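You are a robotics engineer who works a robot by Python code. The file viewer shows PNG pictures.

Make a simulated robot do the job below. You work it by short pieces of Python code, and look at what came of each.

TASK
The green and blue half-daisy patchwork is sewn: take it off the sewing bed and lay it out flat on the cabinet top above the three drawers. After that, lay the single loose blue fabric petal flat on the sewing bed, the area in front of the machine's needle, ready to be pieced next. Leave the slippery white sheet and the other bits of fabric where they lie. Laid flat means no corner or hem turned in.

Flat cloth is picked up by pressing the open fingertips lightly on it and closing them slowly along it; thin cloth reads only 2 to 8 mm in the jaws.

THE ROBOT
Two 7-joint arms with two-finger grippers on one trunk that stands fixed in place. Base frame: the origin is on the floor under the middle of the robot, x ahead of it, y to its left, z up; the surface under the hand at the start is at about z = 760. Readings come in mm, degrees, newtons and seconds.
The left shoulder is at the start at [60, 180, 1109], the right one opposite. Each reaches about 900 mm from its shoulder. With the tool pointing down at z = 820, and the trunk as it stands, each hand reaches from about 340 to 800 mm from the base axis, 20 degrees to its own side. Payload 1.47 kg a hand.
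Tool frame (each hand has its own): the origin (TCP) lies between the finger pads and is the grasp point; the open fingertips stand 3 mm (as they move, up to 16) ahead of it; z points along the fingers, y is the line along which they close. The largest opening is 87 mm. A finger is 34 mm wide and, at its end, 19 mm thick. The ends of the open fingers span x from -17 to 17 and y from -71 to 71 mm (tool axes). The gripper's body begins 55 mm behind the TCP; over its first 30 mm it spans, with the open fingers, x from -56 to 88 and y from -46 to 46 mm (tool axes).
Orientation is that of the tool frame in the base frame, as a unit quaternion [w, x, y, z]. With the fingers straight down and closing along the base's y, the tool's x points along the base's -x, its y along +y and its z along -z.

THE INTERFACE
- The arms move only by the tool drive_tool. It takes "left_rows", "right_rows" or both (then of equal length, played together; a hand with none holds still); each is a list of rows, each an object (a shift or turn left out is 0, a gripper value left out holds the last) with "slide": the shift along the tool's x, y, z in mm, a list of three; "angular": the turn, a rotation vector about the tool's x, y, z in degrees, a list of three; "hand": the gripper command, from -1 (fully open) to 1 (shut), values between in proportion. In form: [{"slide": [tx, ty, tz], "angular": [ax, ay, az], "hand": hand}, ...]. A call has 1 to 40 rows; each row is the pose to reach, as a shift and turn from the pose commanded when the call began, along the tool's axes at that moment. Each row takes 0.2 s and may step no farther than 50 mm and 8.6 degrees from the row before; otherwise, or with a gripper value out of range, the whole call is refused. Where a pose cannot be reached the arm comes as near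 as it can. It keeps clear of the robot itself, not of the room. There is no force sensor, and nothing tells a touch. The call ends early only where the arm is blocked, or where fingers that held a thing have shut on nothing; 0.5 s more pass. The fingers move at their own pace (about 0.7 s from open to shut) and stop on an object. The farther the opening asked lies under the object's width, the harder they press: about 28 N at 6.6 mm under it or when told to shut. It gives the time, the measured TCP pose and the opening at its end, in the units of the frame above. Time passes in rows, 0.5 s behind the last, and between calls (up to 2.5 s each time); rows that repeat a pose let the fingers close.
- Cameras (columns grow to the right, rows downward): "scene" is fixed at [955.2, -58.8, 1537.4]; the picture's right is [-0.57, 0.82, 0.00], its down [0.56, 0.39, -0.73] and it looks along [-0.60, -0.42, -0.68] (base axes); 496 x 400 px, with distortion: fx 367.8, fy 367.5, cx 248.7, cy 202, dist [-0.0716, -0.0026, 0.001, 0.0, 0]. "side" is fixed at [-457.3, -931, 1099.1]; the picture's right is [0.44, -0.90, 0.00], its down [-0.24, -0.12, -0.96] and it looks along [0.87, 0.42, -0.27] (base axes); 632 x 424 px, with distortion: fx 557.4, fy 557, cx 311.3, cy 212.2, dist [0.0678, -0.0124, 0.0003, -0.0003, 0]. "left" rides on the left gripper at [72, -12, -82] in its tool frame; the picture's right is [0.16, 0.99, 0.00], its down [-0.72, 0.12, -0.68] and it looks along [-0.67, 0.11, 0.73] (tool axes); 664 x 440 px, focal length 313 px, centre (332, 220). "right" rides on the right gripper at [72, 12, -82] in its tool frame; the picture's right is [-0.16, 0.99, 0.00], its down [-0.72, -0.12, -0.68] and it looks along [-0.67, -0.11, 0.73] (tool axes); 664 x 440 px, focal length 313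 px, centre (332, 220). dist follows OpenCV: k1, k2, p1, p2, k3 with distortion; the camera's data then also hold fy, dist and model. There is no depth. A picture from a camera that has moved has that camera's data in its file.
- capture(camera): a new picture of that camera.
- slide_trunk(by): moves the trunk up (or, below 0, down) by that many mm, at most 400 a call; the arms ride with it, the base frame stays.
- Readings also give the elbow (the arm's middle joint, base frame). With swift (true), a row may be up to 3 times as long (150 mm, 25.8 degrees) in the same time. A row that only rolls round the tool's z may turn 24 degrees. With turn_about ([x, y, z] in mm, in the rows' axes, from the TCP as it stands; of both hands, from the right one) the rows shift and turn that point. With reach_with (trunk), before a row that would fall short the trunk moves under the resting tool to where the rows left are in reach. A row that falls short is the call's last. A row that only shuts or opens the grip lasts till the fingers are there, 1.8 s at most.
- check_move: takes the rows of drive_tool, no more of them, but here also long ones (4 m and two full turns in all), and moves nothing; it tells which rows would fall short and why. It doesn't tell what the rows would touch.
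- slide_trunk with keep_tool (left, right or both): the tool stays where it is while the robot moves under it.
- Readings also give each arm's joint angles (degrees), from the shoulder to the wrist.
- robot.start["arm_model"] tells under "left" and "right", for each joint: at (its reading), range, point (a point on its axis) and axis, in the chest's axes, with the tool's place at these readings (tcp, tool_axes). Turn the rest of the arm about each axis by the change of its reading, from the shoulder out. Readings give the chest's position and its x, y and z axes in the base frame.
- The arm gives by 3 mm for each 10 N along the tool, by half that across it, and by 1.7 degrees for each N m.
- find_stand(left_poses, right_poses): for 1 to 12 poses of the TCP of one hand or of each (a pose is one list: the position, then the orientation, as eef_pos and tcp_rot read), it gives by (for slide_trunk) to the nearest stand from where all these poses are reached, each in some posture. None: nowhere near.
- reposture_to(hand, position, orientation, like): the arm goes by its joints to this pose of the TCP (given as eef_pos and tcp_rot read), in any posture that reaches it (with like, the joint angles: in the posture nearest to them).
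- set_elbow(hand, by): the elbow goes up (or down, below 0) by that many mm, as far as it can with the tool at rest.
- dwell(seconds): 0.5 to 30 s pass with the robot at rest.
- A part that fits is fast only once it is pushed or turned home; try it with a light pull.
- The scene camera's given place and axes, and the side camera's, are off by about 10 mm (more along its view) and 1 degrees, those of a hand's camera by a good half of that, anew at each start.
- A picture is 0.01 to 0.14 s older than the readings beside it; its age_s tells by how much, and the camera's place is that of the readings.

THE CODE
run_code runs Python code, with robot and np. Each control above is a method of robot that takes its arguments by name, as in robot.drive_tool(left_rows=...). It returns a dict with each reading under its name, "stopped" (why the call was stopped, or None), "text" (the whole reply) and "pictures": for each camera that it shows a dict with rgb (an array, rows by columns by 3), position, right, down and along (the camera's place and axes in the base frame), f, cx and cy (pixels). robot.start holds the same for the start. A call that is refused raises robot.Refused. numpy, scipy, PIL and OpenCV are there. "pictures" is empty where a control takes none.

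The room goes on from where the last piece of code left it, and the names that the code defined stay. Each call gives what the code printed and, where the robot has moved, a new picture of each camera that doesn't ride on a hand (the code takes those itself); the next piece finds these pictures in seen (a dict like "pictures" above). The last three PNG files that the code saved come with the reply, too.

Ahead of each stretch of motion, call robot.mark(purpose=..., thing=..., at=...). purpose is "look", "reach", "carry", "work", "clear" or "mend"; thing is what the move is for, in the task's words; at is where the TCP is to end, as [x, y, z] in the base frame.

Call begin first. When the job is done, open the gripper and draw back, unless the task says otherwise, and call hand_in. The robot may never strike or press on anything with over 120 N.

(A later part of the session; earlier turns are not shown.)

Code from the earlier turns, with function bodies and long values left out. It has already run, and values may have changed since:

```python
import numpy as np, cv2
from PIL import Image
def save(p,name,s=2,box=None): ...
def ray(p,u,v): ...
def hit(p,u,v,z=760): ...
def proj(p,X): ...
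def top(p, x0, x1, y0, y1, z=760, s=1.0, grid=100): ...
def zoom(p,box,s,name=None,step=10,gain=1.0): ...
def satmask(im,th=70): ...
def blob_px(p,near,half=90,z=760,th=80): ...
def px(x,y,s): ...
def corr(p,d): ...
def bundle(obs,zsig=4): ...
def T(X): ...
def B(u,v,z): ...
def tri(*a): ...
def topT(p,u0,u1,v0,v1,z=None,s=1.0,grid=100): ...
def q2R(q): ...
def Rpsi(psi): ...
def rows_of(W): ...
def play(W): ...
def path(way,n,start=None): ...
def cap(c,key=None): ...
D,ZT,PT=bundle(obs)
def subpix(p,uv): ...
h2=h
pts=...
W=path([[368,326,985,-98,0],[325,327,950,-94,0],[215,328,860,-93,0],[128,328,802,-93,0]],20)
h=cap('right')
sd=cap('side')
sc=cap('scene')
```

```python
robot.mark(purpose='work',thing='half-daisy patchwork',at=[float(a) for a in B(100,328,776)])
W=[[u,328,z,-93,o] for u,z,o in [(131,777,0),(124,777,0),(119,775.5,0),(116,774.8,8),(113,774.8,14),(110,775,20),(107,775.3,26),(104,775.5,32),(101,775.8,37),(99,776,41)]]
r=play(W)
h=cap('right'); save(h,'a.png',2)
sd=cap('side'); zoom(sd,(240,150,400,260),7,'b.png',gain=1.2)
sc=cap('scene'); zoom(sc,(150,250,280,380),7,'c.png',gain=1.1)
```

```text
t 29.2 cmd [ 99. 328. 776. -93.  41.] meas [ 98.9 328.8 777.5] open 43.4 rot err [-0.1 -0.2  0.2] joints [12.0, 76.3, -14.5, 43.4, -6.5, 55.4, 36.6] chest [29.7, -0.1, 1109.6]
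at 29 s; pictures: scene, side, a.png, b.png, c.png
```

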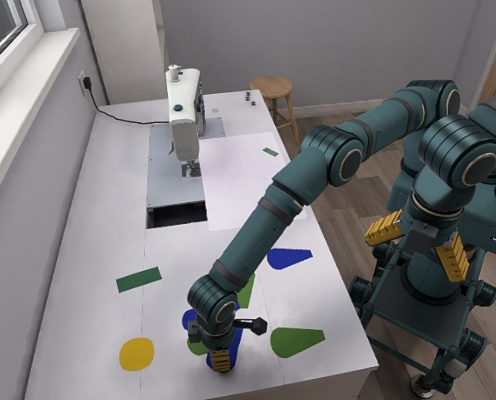

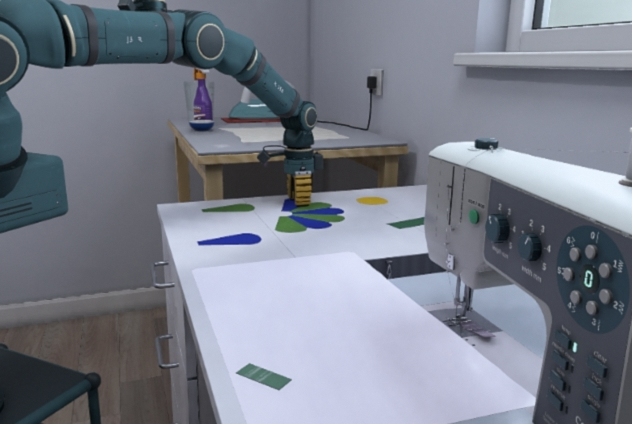

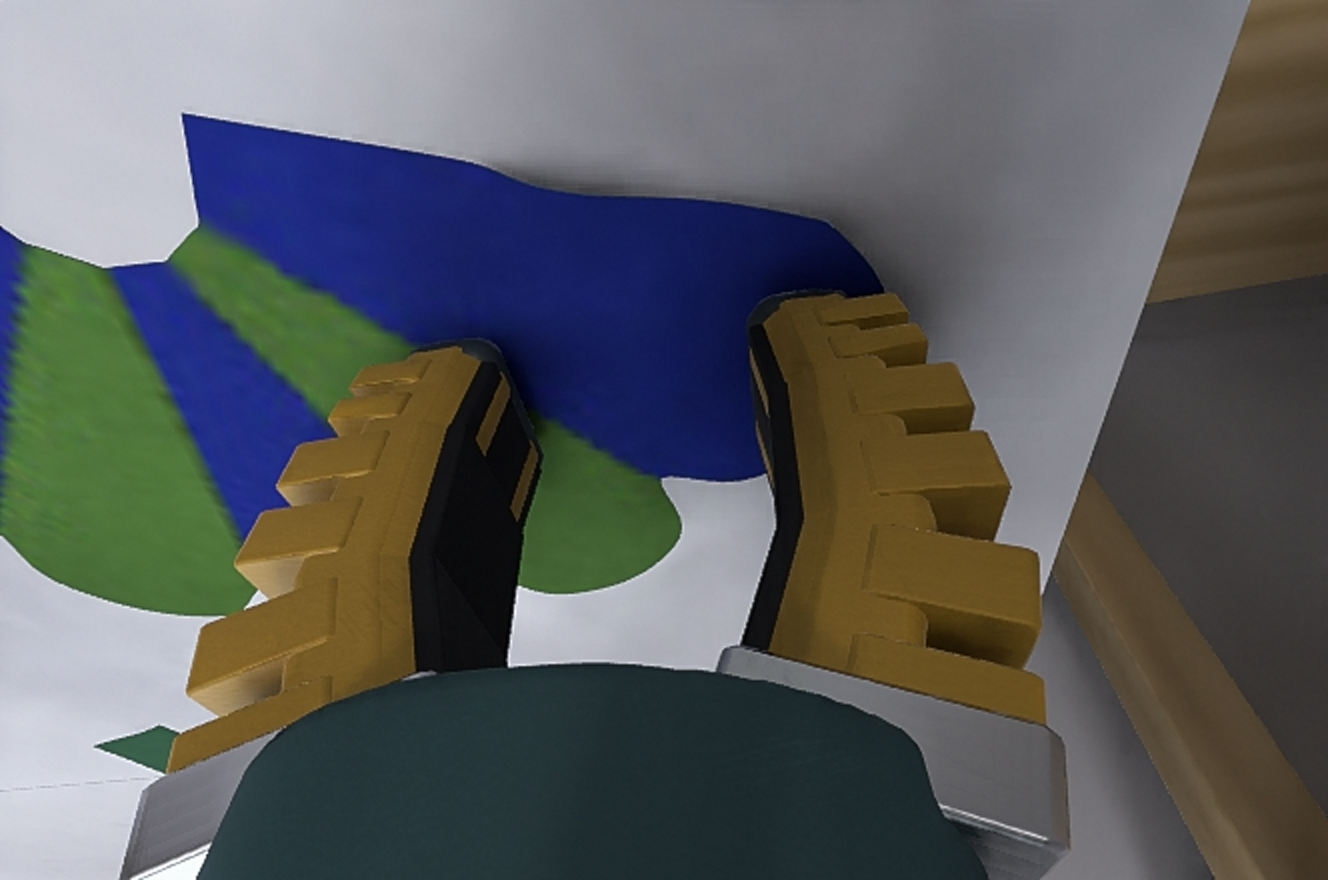

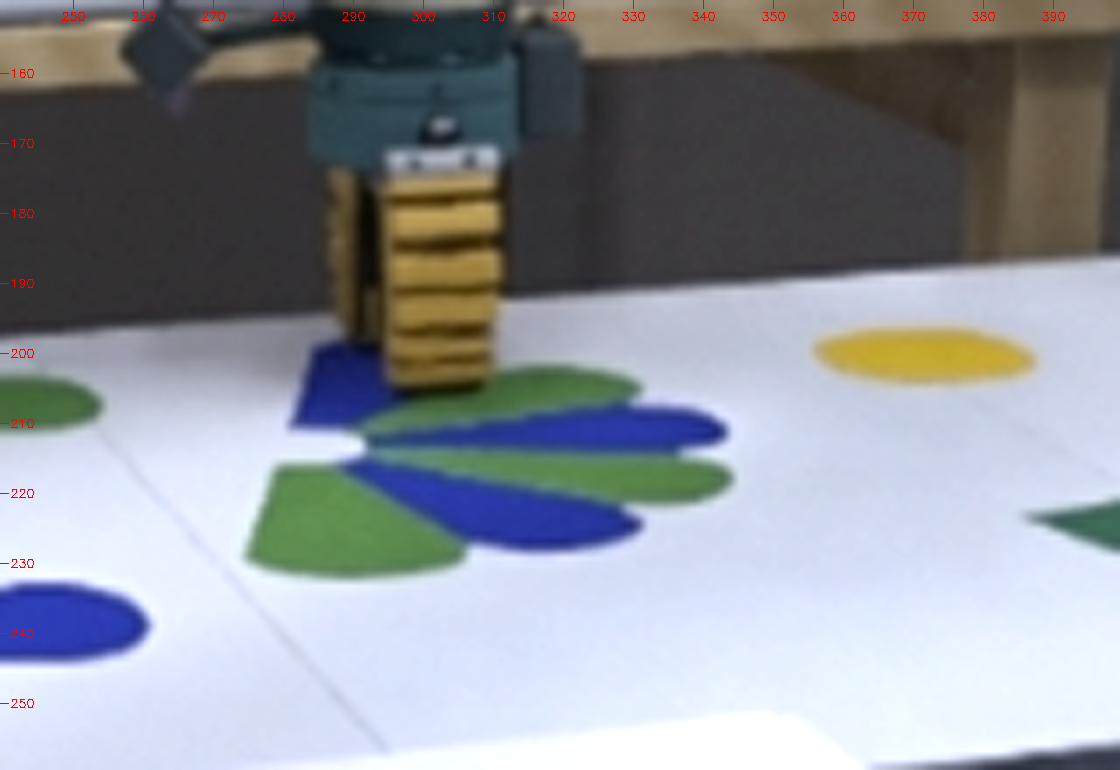

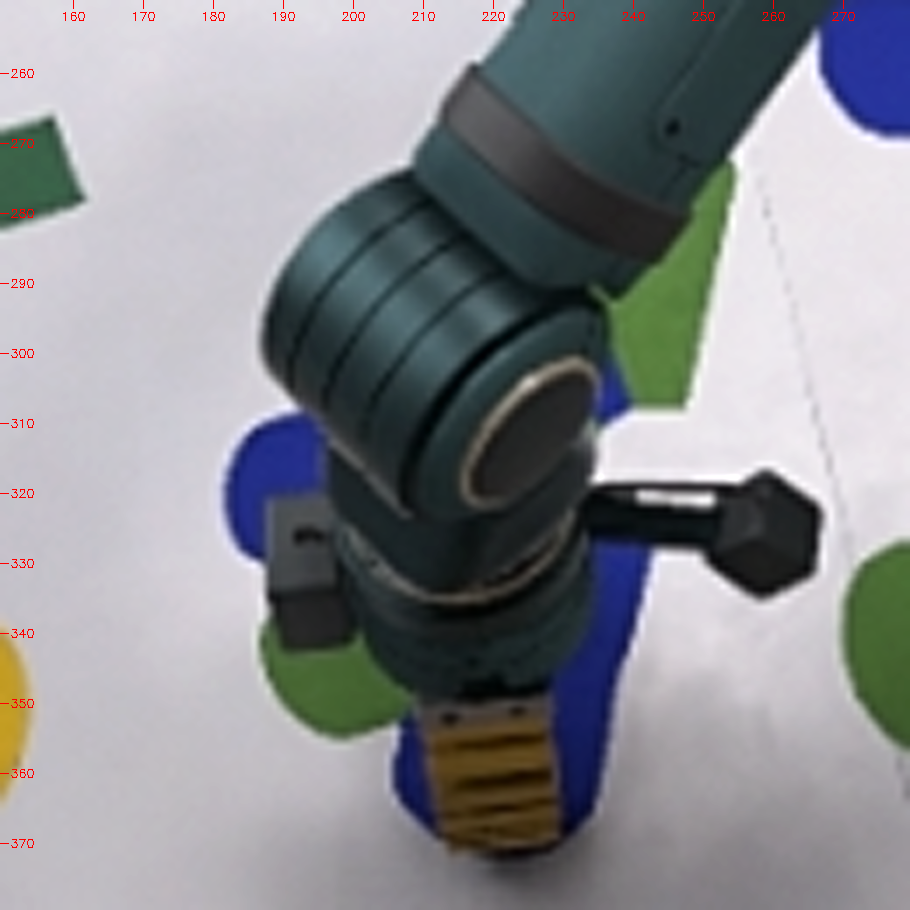

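```python
robot.mark(purpose='clear',thing='half-daisy patchwork',at=[float(a) for a in B(112,316,845)])
r=play(path([[99,328,800,-93,41],[112,316,845,-85,41]],5))
h=cap('right'); save(h,'a.png',2)
sd=cap('side'); zoom(sd,(240,150,400,260),7,'b.png',gain=1.2)
Image.fromarray(topT(h,0,400,180,480,s=3,grid=50)).save('c.png')
```

```text
max step 19.1 3.9
t 30.7 cmd [112. 316. 845. -85.  41.] meas [112.9 313.7 846.6] open 41.8 rot err [-0.3 -0.   0.1] joints [9.5, 63.9, -13.7, 57.9, -8.6, 53.6, 29.6] chest [29.9, -0.3, 1109.5]
at 31 s; pictures: scene, side, a.png, b.png, c.png
```

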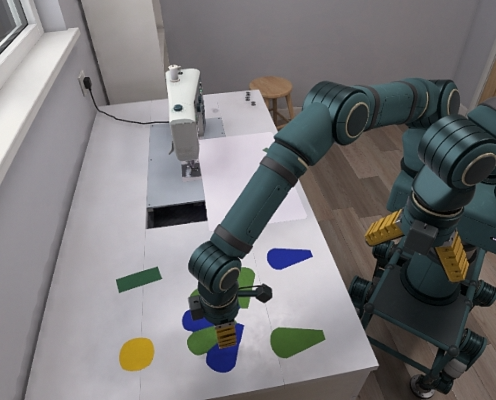

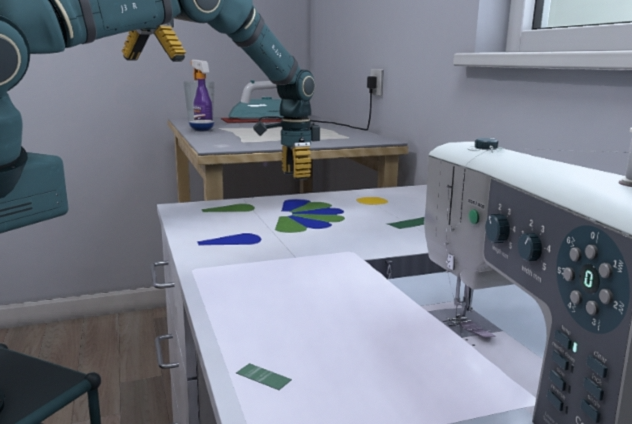

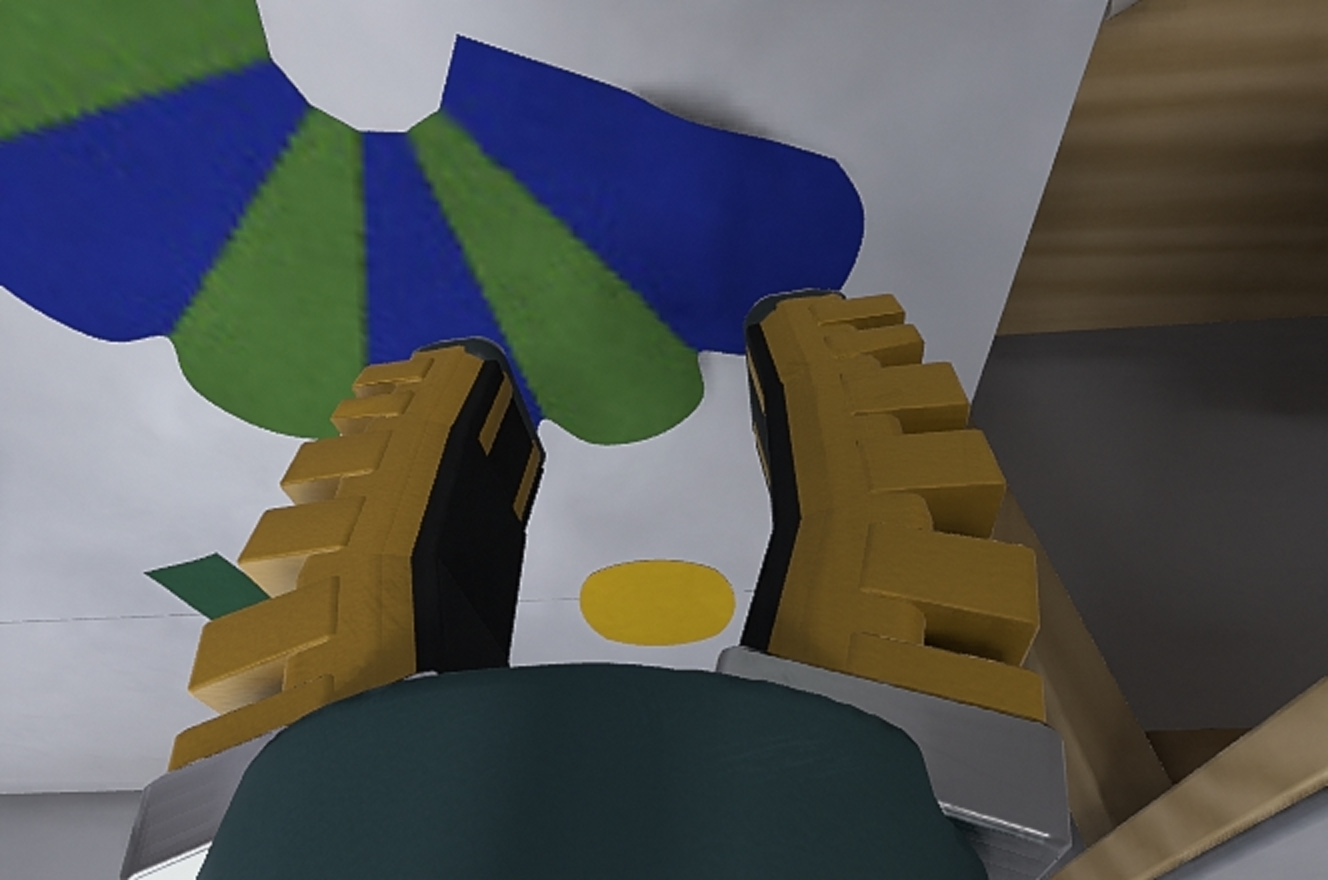

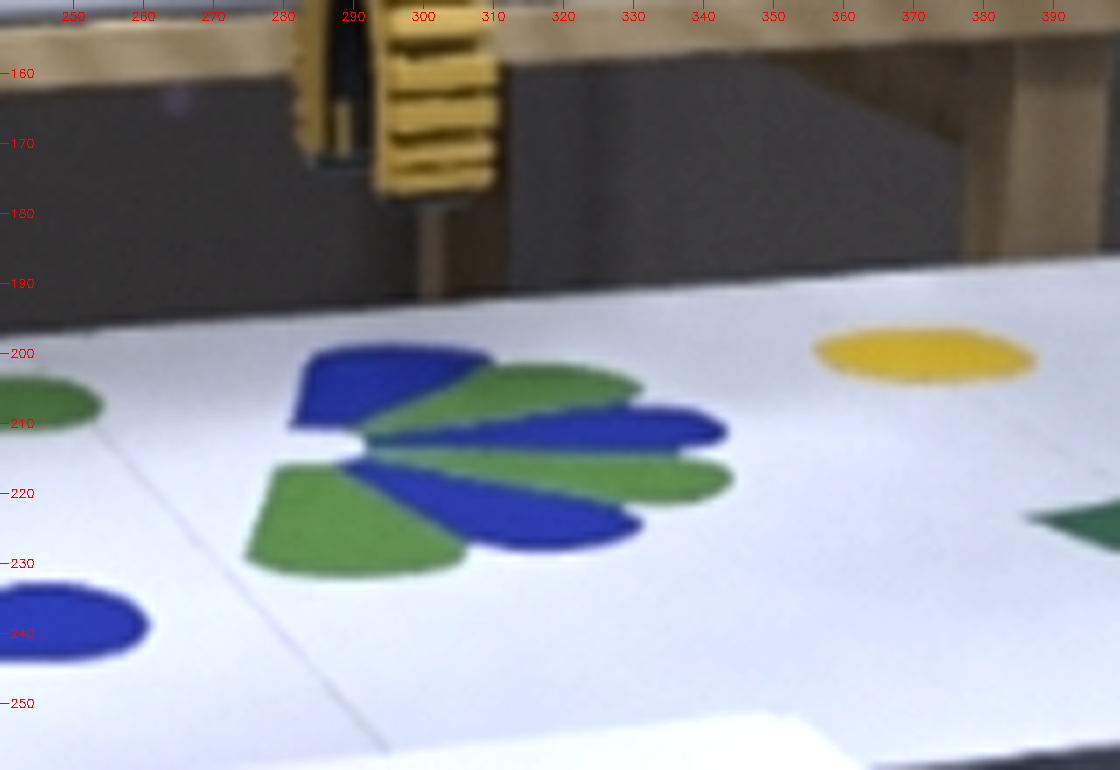

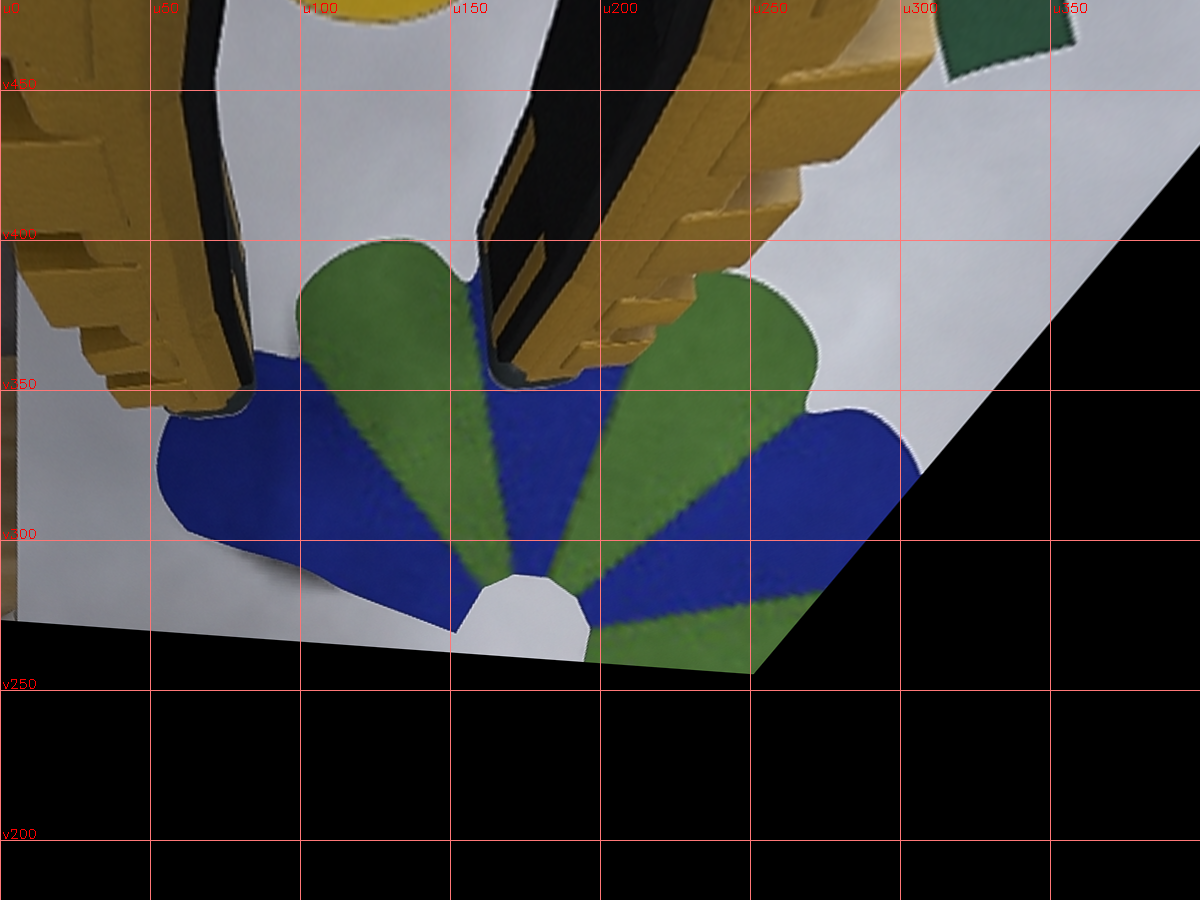

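```python
lf=cap('left'); zoom(lf,(0,0,260,200),5,'a.png')
sc=cap('scene'); zoom(sc,(175,310,265,385),11,'b.png',gain=1.3)
h=cap('right'); zoom(h,(210,0,450,230),5,'c.png',gain=1.6)
def edge_profile(p,a,b,n=20,w=8):
    a=np.array(a,float);b=np.array(b,float); t=(b-a)/np.linalg.norm(b-a); nn=np.array([-t[1],t[0]]); out=[]
    g=p['rgb'][...,0].astype(np.float32)/ (p['rgb'][...,2].astype(np.float32)+1)
    for s in np.linspace(0.04,0.96,n):
        q=a+(b-a)*s; d=np.linspace(-w,w,161); xy=(q+d[:,None]*nn).astype(np.float32)
        val=cv2.remap(g,xy[:,0][None],xy[:,1][None],cv2.INTER_LINEAR).ravel()
        th=(val[:10].mean()+val[-10:].mean())/2; i=np.argmin(np.abs(val-th)); out.append(xy[i])
    return np.array(out)
E=edge_profile(h,px(457,35,2),px(835,159,2))
A=hit(h,*px(457,35,2),ZT); Bb=hit(h,*px(835,159,2),ZT); print('chord',np.linalg.norm(A-Bb))
nrm=np.cross(Bb-A,[0,0,1]); nrm/=np.linalg.norm(nrm)
print([round(float((h['position']+ray(h,*e)*((A-h['position'])@nrm)/(ray(h,*e)@nrm))[2]-ZT),1) for e in E])
print('orig chord',np.linalg.norm(hit(h2,*px(160,90,2),ZT)-hit(h2,*px(817,197,2),ZT)))
```

```text
chord 95.74825609240085
[-0.2, -0.2, -0.2, -0.2, -0.5, -0.3, -0.3, -0.2, -0.2, 1.4, 4.5, 6.7, 7.4, 6.8, 5.3, 3.9, 2.0, 1.5, 1.1, 0.4]
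orig chord 98.04478658836831
at 31 s; pictures: a.png, b.png, c.png
```

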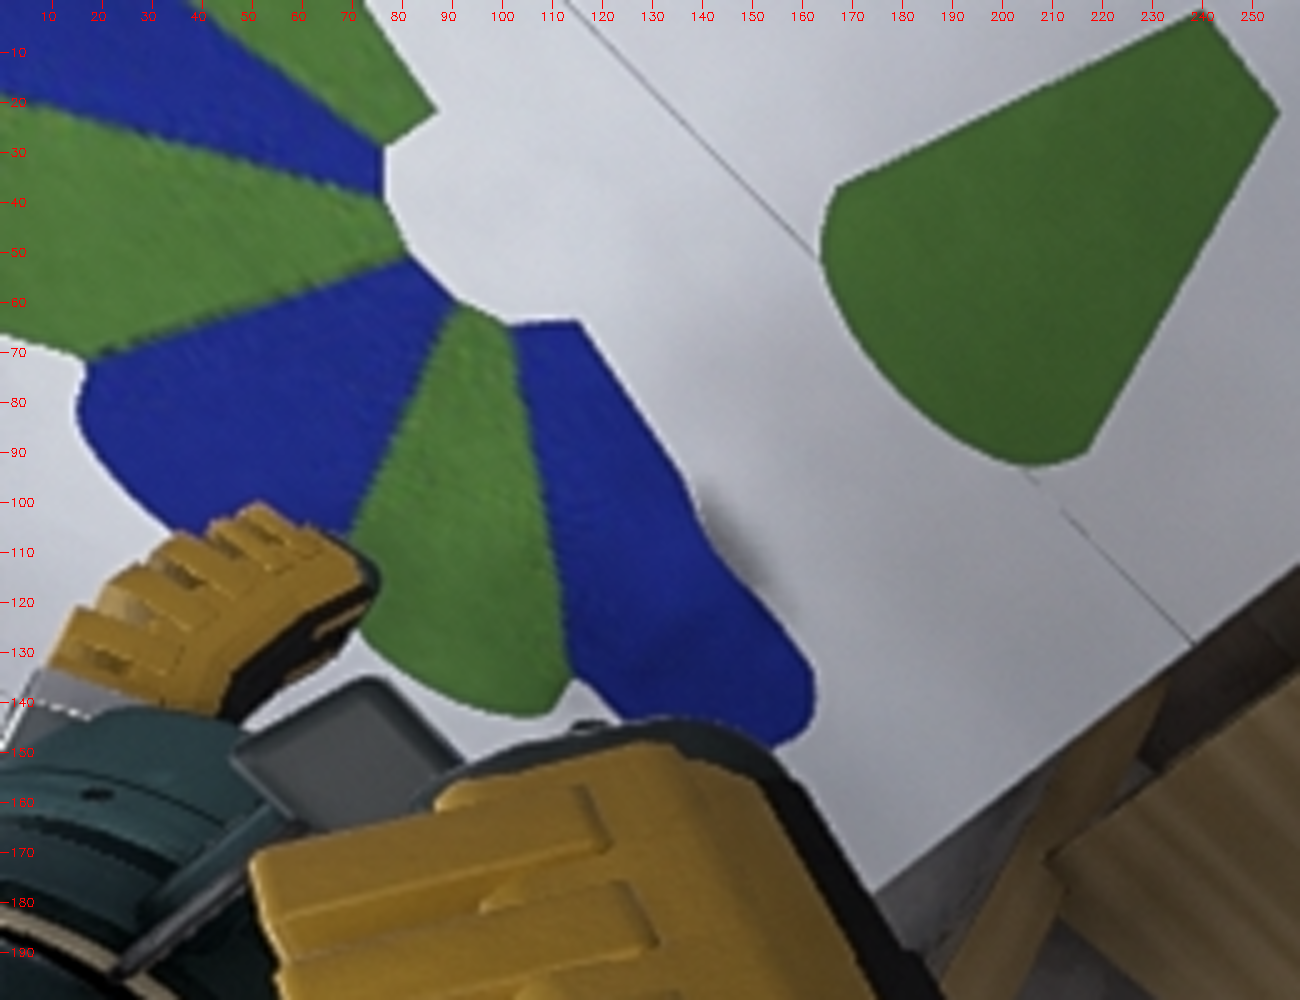

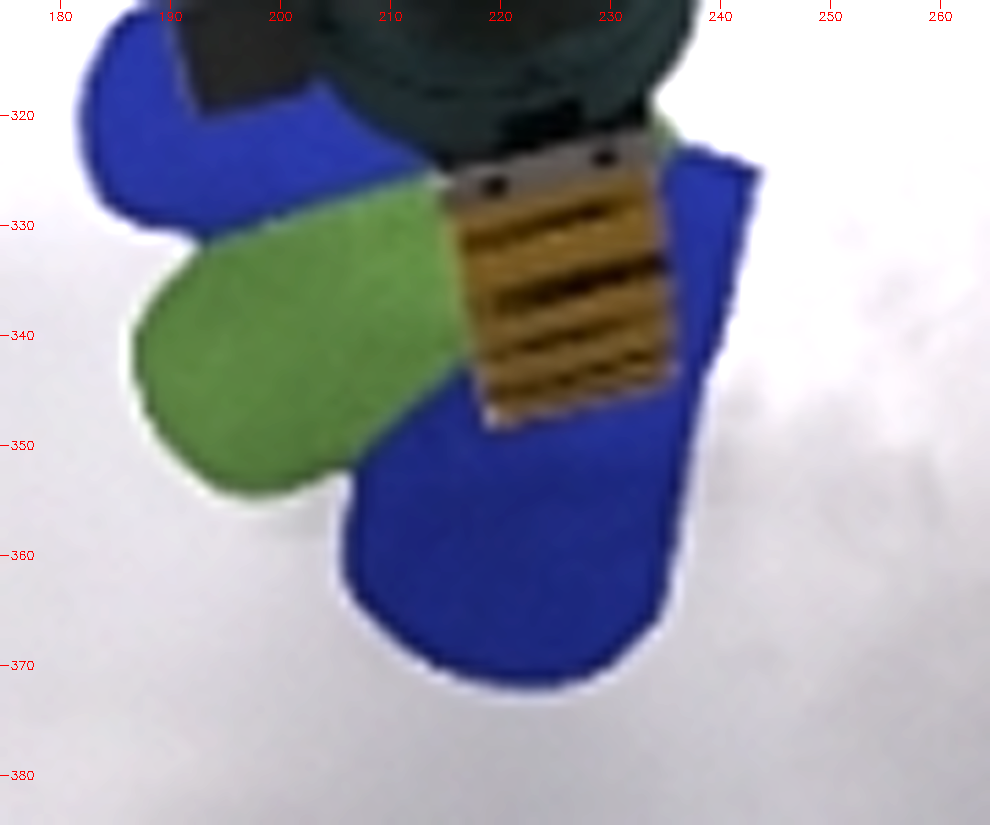

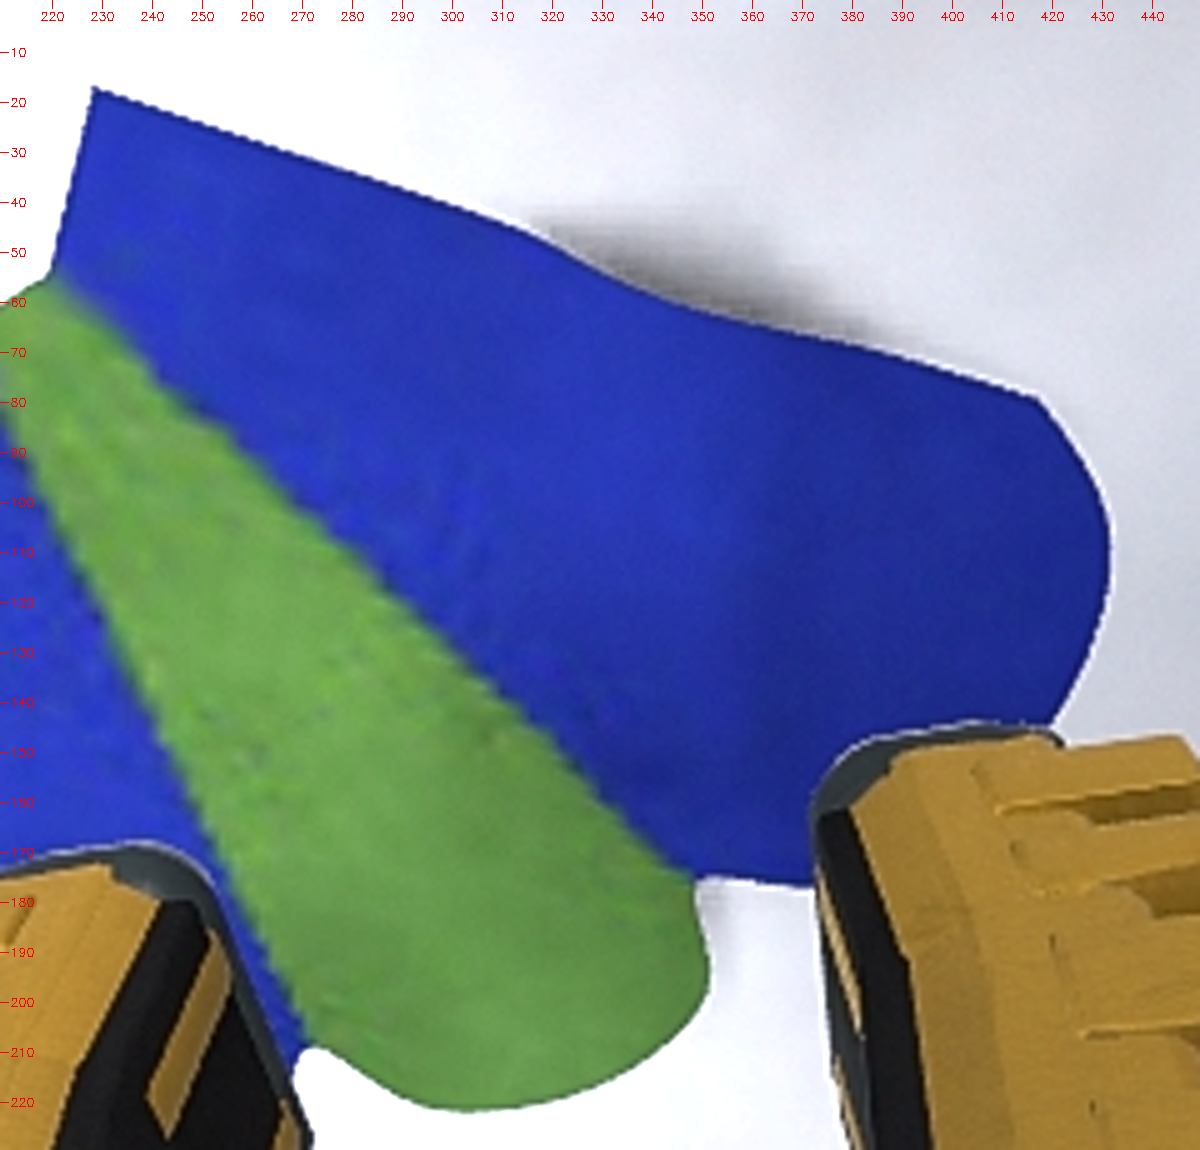

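```python
robot.mark(purpose='work',thing='half-daisy patchwork',at=[float(a) for a in B(121,324,776)])
W=list(path([[123,324,795,-90,41],[124,324,775,-90,41]],6))+[[123,324,774.8,-90,44.5],[121,324,774.8,-90,48]]
r=play(W)
h=cap('right'); save(h,'a.png',2)
robot.mark(purpose='clear',thing='half-daisy patchwork',at=[float(a) for a in B(135,308,840)])
r=play(path([[121,324,800,-90,48],[135,308,840,-82,44]],5))
h=cap('right'); save(h,'b.png',2)
lf=cap('left'); zoom(lf,(0,0,260,200),5,'c.png')
```

```text
max step 15.4 2.1
t 32.6 cmd [121.  324.  774.8 -90.   48. ] meas [122.3 323.8 776.8] open 49.7 rot err [-0.1  0.   0.1] joints [12.8, 72.3, -14.4, 51.5, -7.1, 51.1, 32.5] chest [29.7, -0.1, 1109.6]
max step 18.9 4.0
t 34.2 cmd [135. 308. 840. -82.  44.] meas [135.1 309.7 839.6] open 45.4 rot err [ 0.2 -0.1 -0.1] joints [11.3, 61.1, -11.9, 63.9, -11.7, 50.4, 27.1] chest [30.0, 0.7, 1108.1]
at 34 s; pictures: scene, side, a.png, b.png, c.png
```

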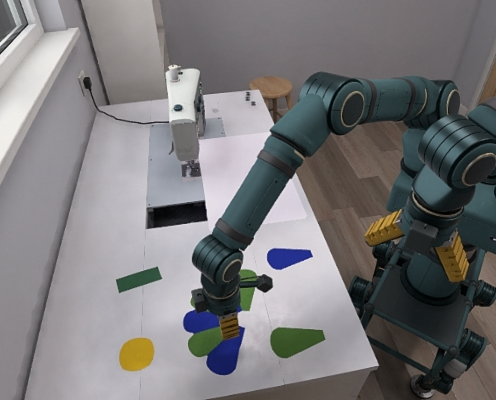

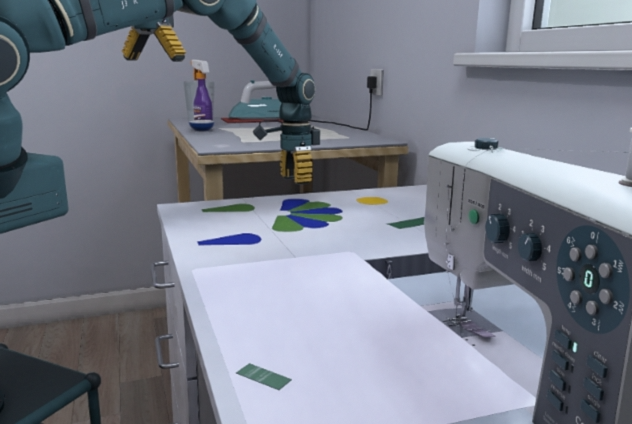

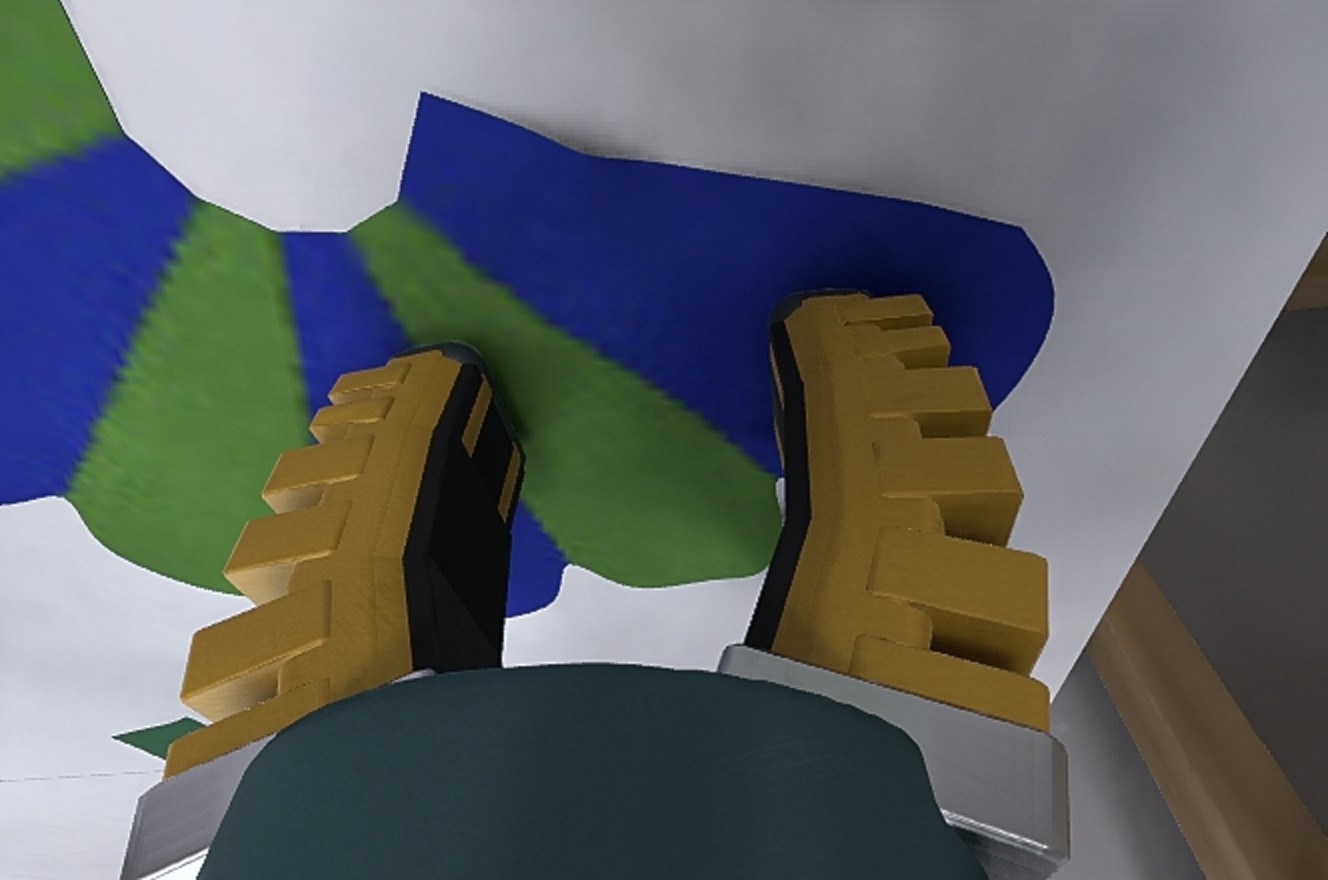

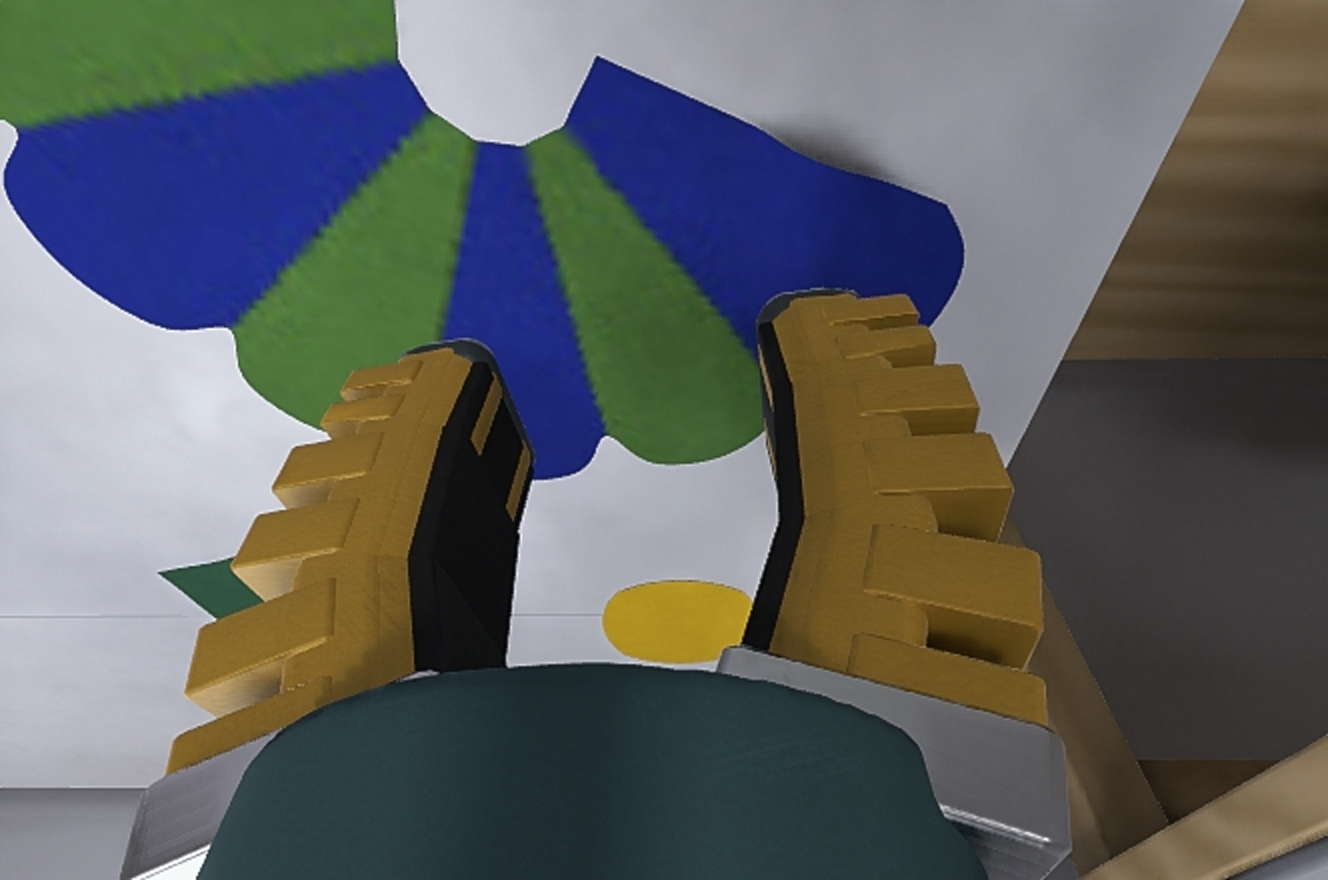

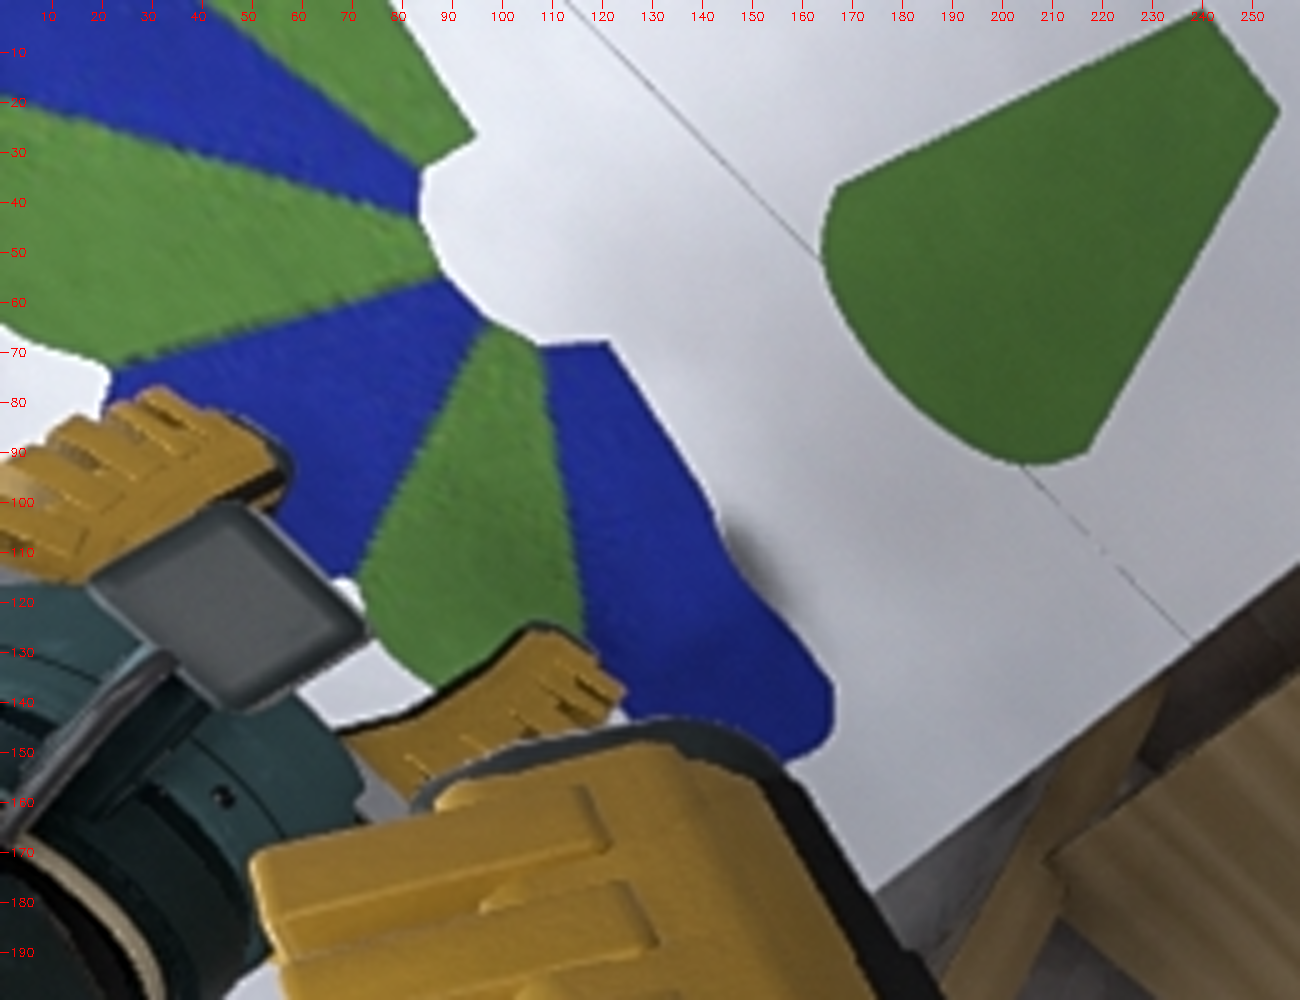

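```python
def ridge(h,a,b):
    E=edge_profile(h,a,b); A=hit(h,*a,ZT); Bb=hit(h,*b,ZT)
    nrm=np.cross(Bb-A,[0,0,1]); nrm/=np.linalg.norm(nrm)
    print('chord',np.linalg.norm(A-Bb).round(1),[round(float((h['position']+ray(h,*e)*((A-h['position'])@nrm)/(ray(h,*e)@nrm))[2]-ZT),1) for e in E])
ridge(h,px(597,56,2),px(947,205,2))
robot.mark(purpose='reach',thing='loose blue fabric petal',at=[float(a) for a in B(323,133,776)])
W=path([[290,160,838,-14,39],[323,133,812,0,38]],14)
print(robot.check_move(right_rows=rows_of(W))['text'])
r=play(W)
h=cap('right'); save(h,'a.png',2)
Image.fromarray(topT(h,240,400,30,220,s=5,grid=50)).save('b.png')
sc=cap('scene'); Image.fromarray(topT(sc,-30,520,0,600,s=2)).save('c.png')
```

```text
chord 95.1 [-0.0, 0.4, 0.9, 0.9, 0.9, 1.5, 1.9, 1.9, 2.5, 3.4, 6.4, 8.8, 9.4, 8.9, 7.3, 5.1, 2.4, 1.2, 0.8, 0.4]
max step 24.0 7.5
every row is in reach
t 37.4 cmd [323. 133. 812.  -0.  38.] meas [322.8 131.9 810. ] open 40.4 rot err [-0.1 -0.1 -0.1] joints [22.7, 38.1, -9.9, 122.0, -47.7, 14.9, -29.7] chest [30.1, 0.9, 1108.1]
at 37 s; pictures: scene, side, a.png, b.png, c.png
```

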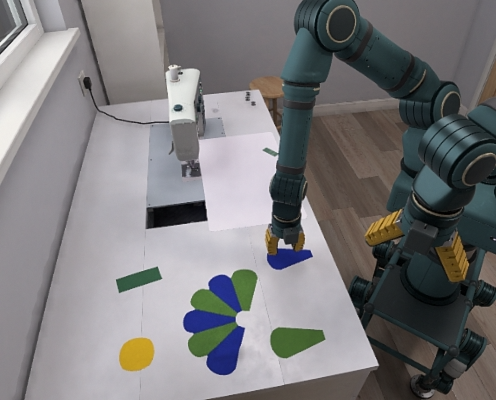

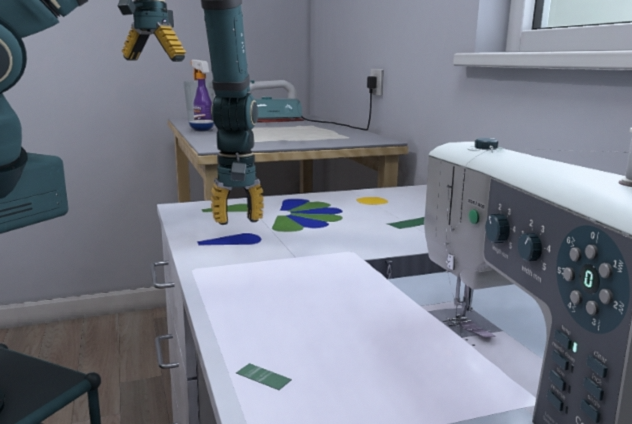

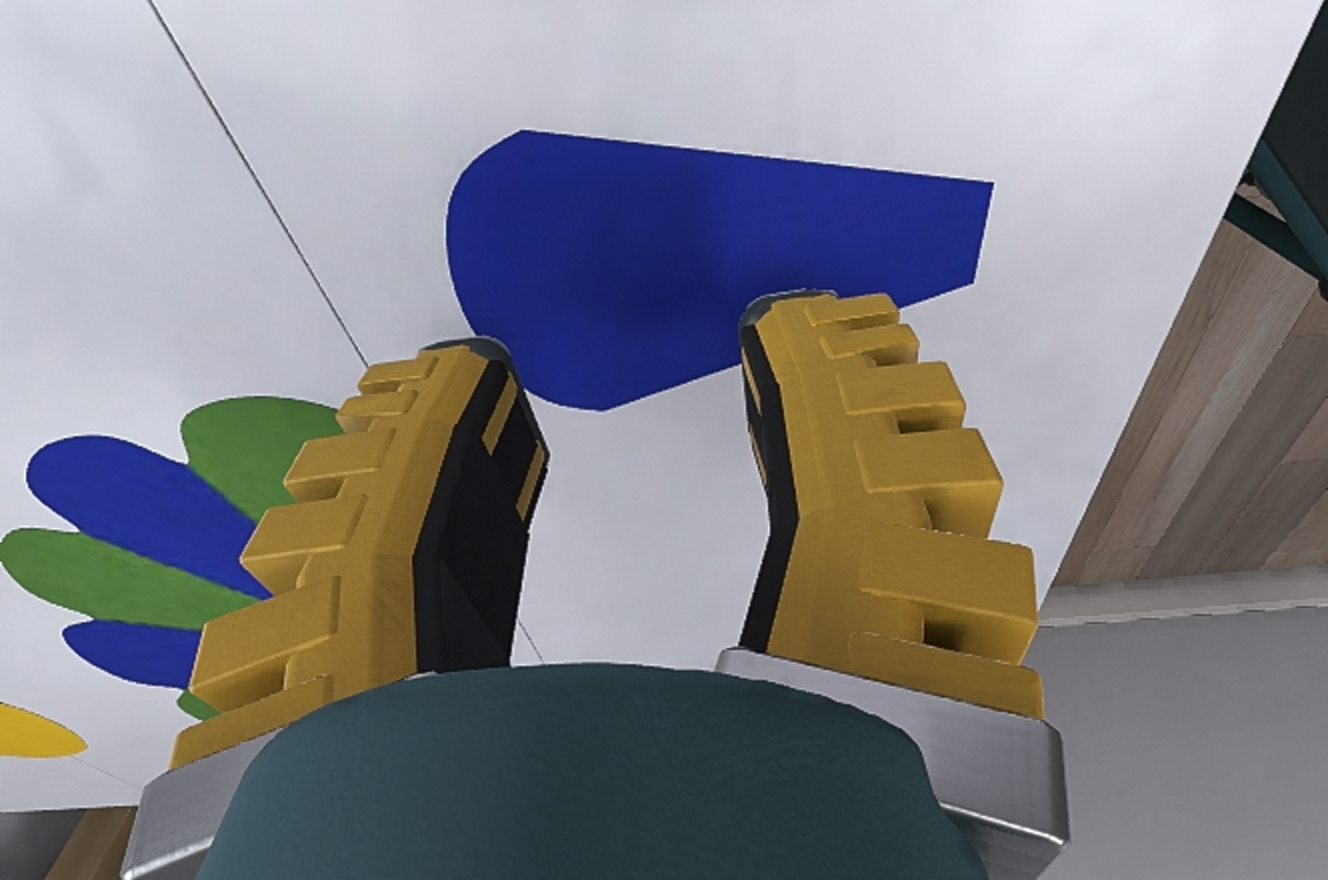

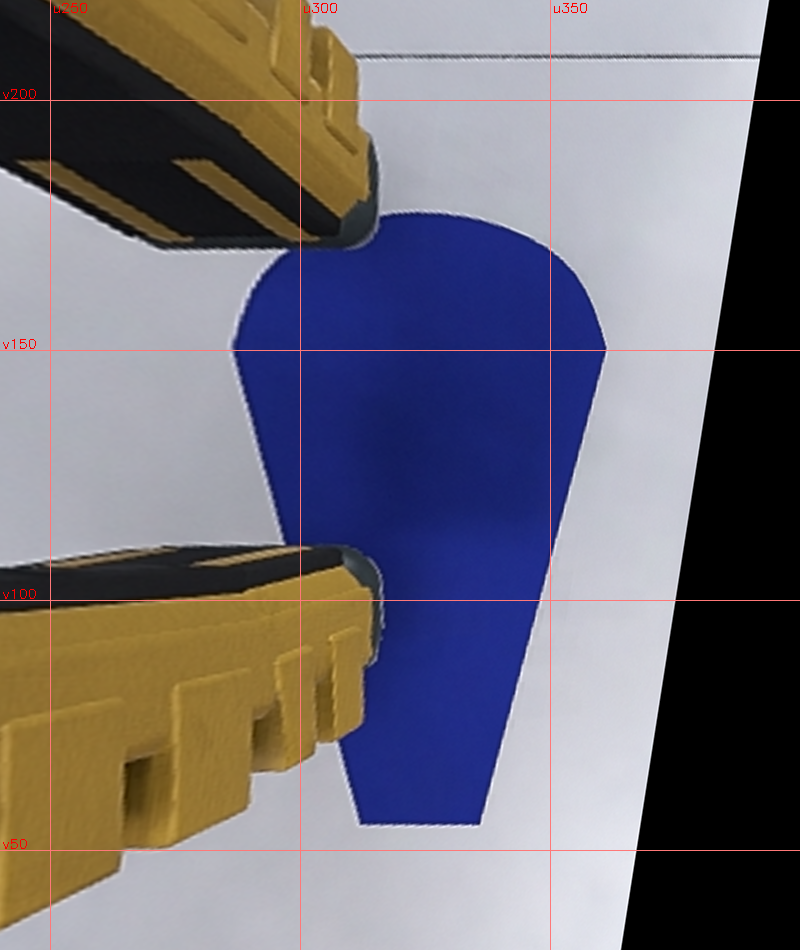

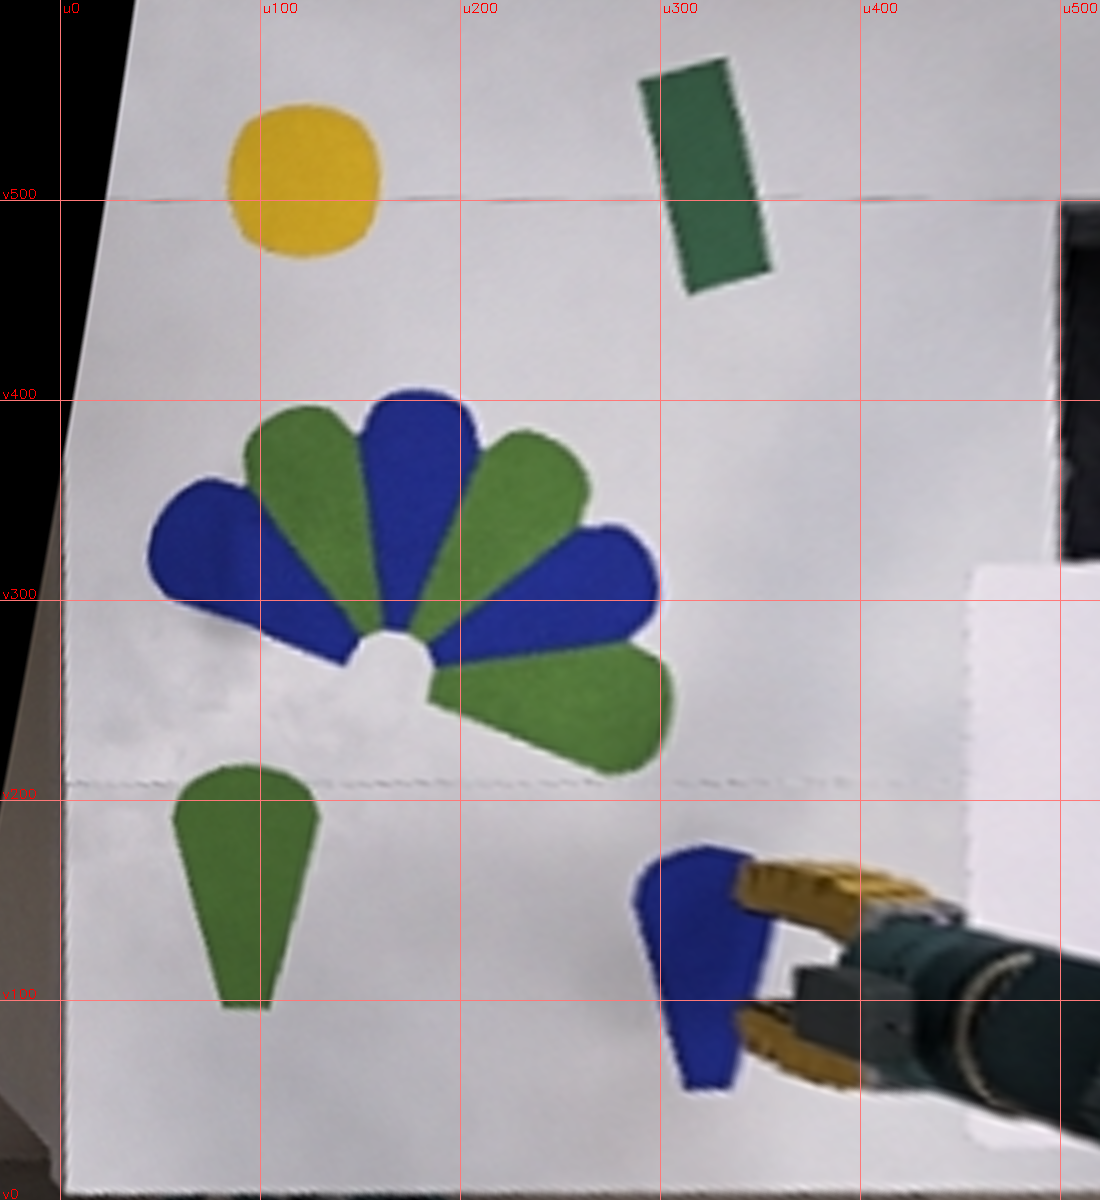

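```python
r=play(path([[324,133.5,776,0,38]],5))
zc=r['right_eef_pos'][2]
W=[[324,133.5,z,0,o] for z,o in [(776,33),(776.1,28),(776.2,23),(776.4,18),(776.6,12),(776.9,6),(777.2,0)]]
if 775.3<zc<779:
    r=play(W)
h=cap('right'); save(h,'a.png',2)
sd=cap('side'); zoom(sd,(180,180,320,270),8,'b.png',gain=1.2)
```

```text
max step 9.2 0.0
t 39.2 cmd [324.  133.5 776.    0.   38. ] meas [324.2 134.8 776.6] open 39.6 rot err [-0.  -0.3 -0.1] joints [21.7, 43.7, -13.0, 119.6, -49.1, 10.6, -27.9] chest [29.9, 0.8, 1108.2]
t 46.9 cmd [324.  133.5 777.2   0.    0. ] meas [324.4 134.3 777.5] open 5.6 rot err [ 0.1  0.1 -0.2] joints [20.9, 43.7, -13.7, 119.8, -49.2, 10.7, -27.4] chest [30.0, 0.7, 1108.1]
at 47 s; pictures: scene, side, a.png, b.png
```

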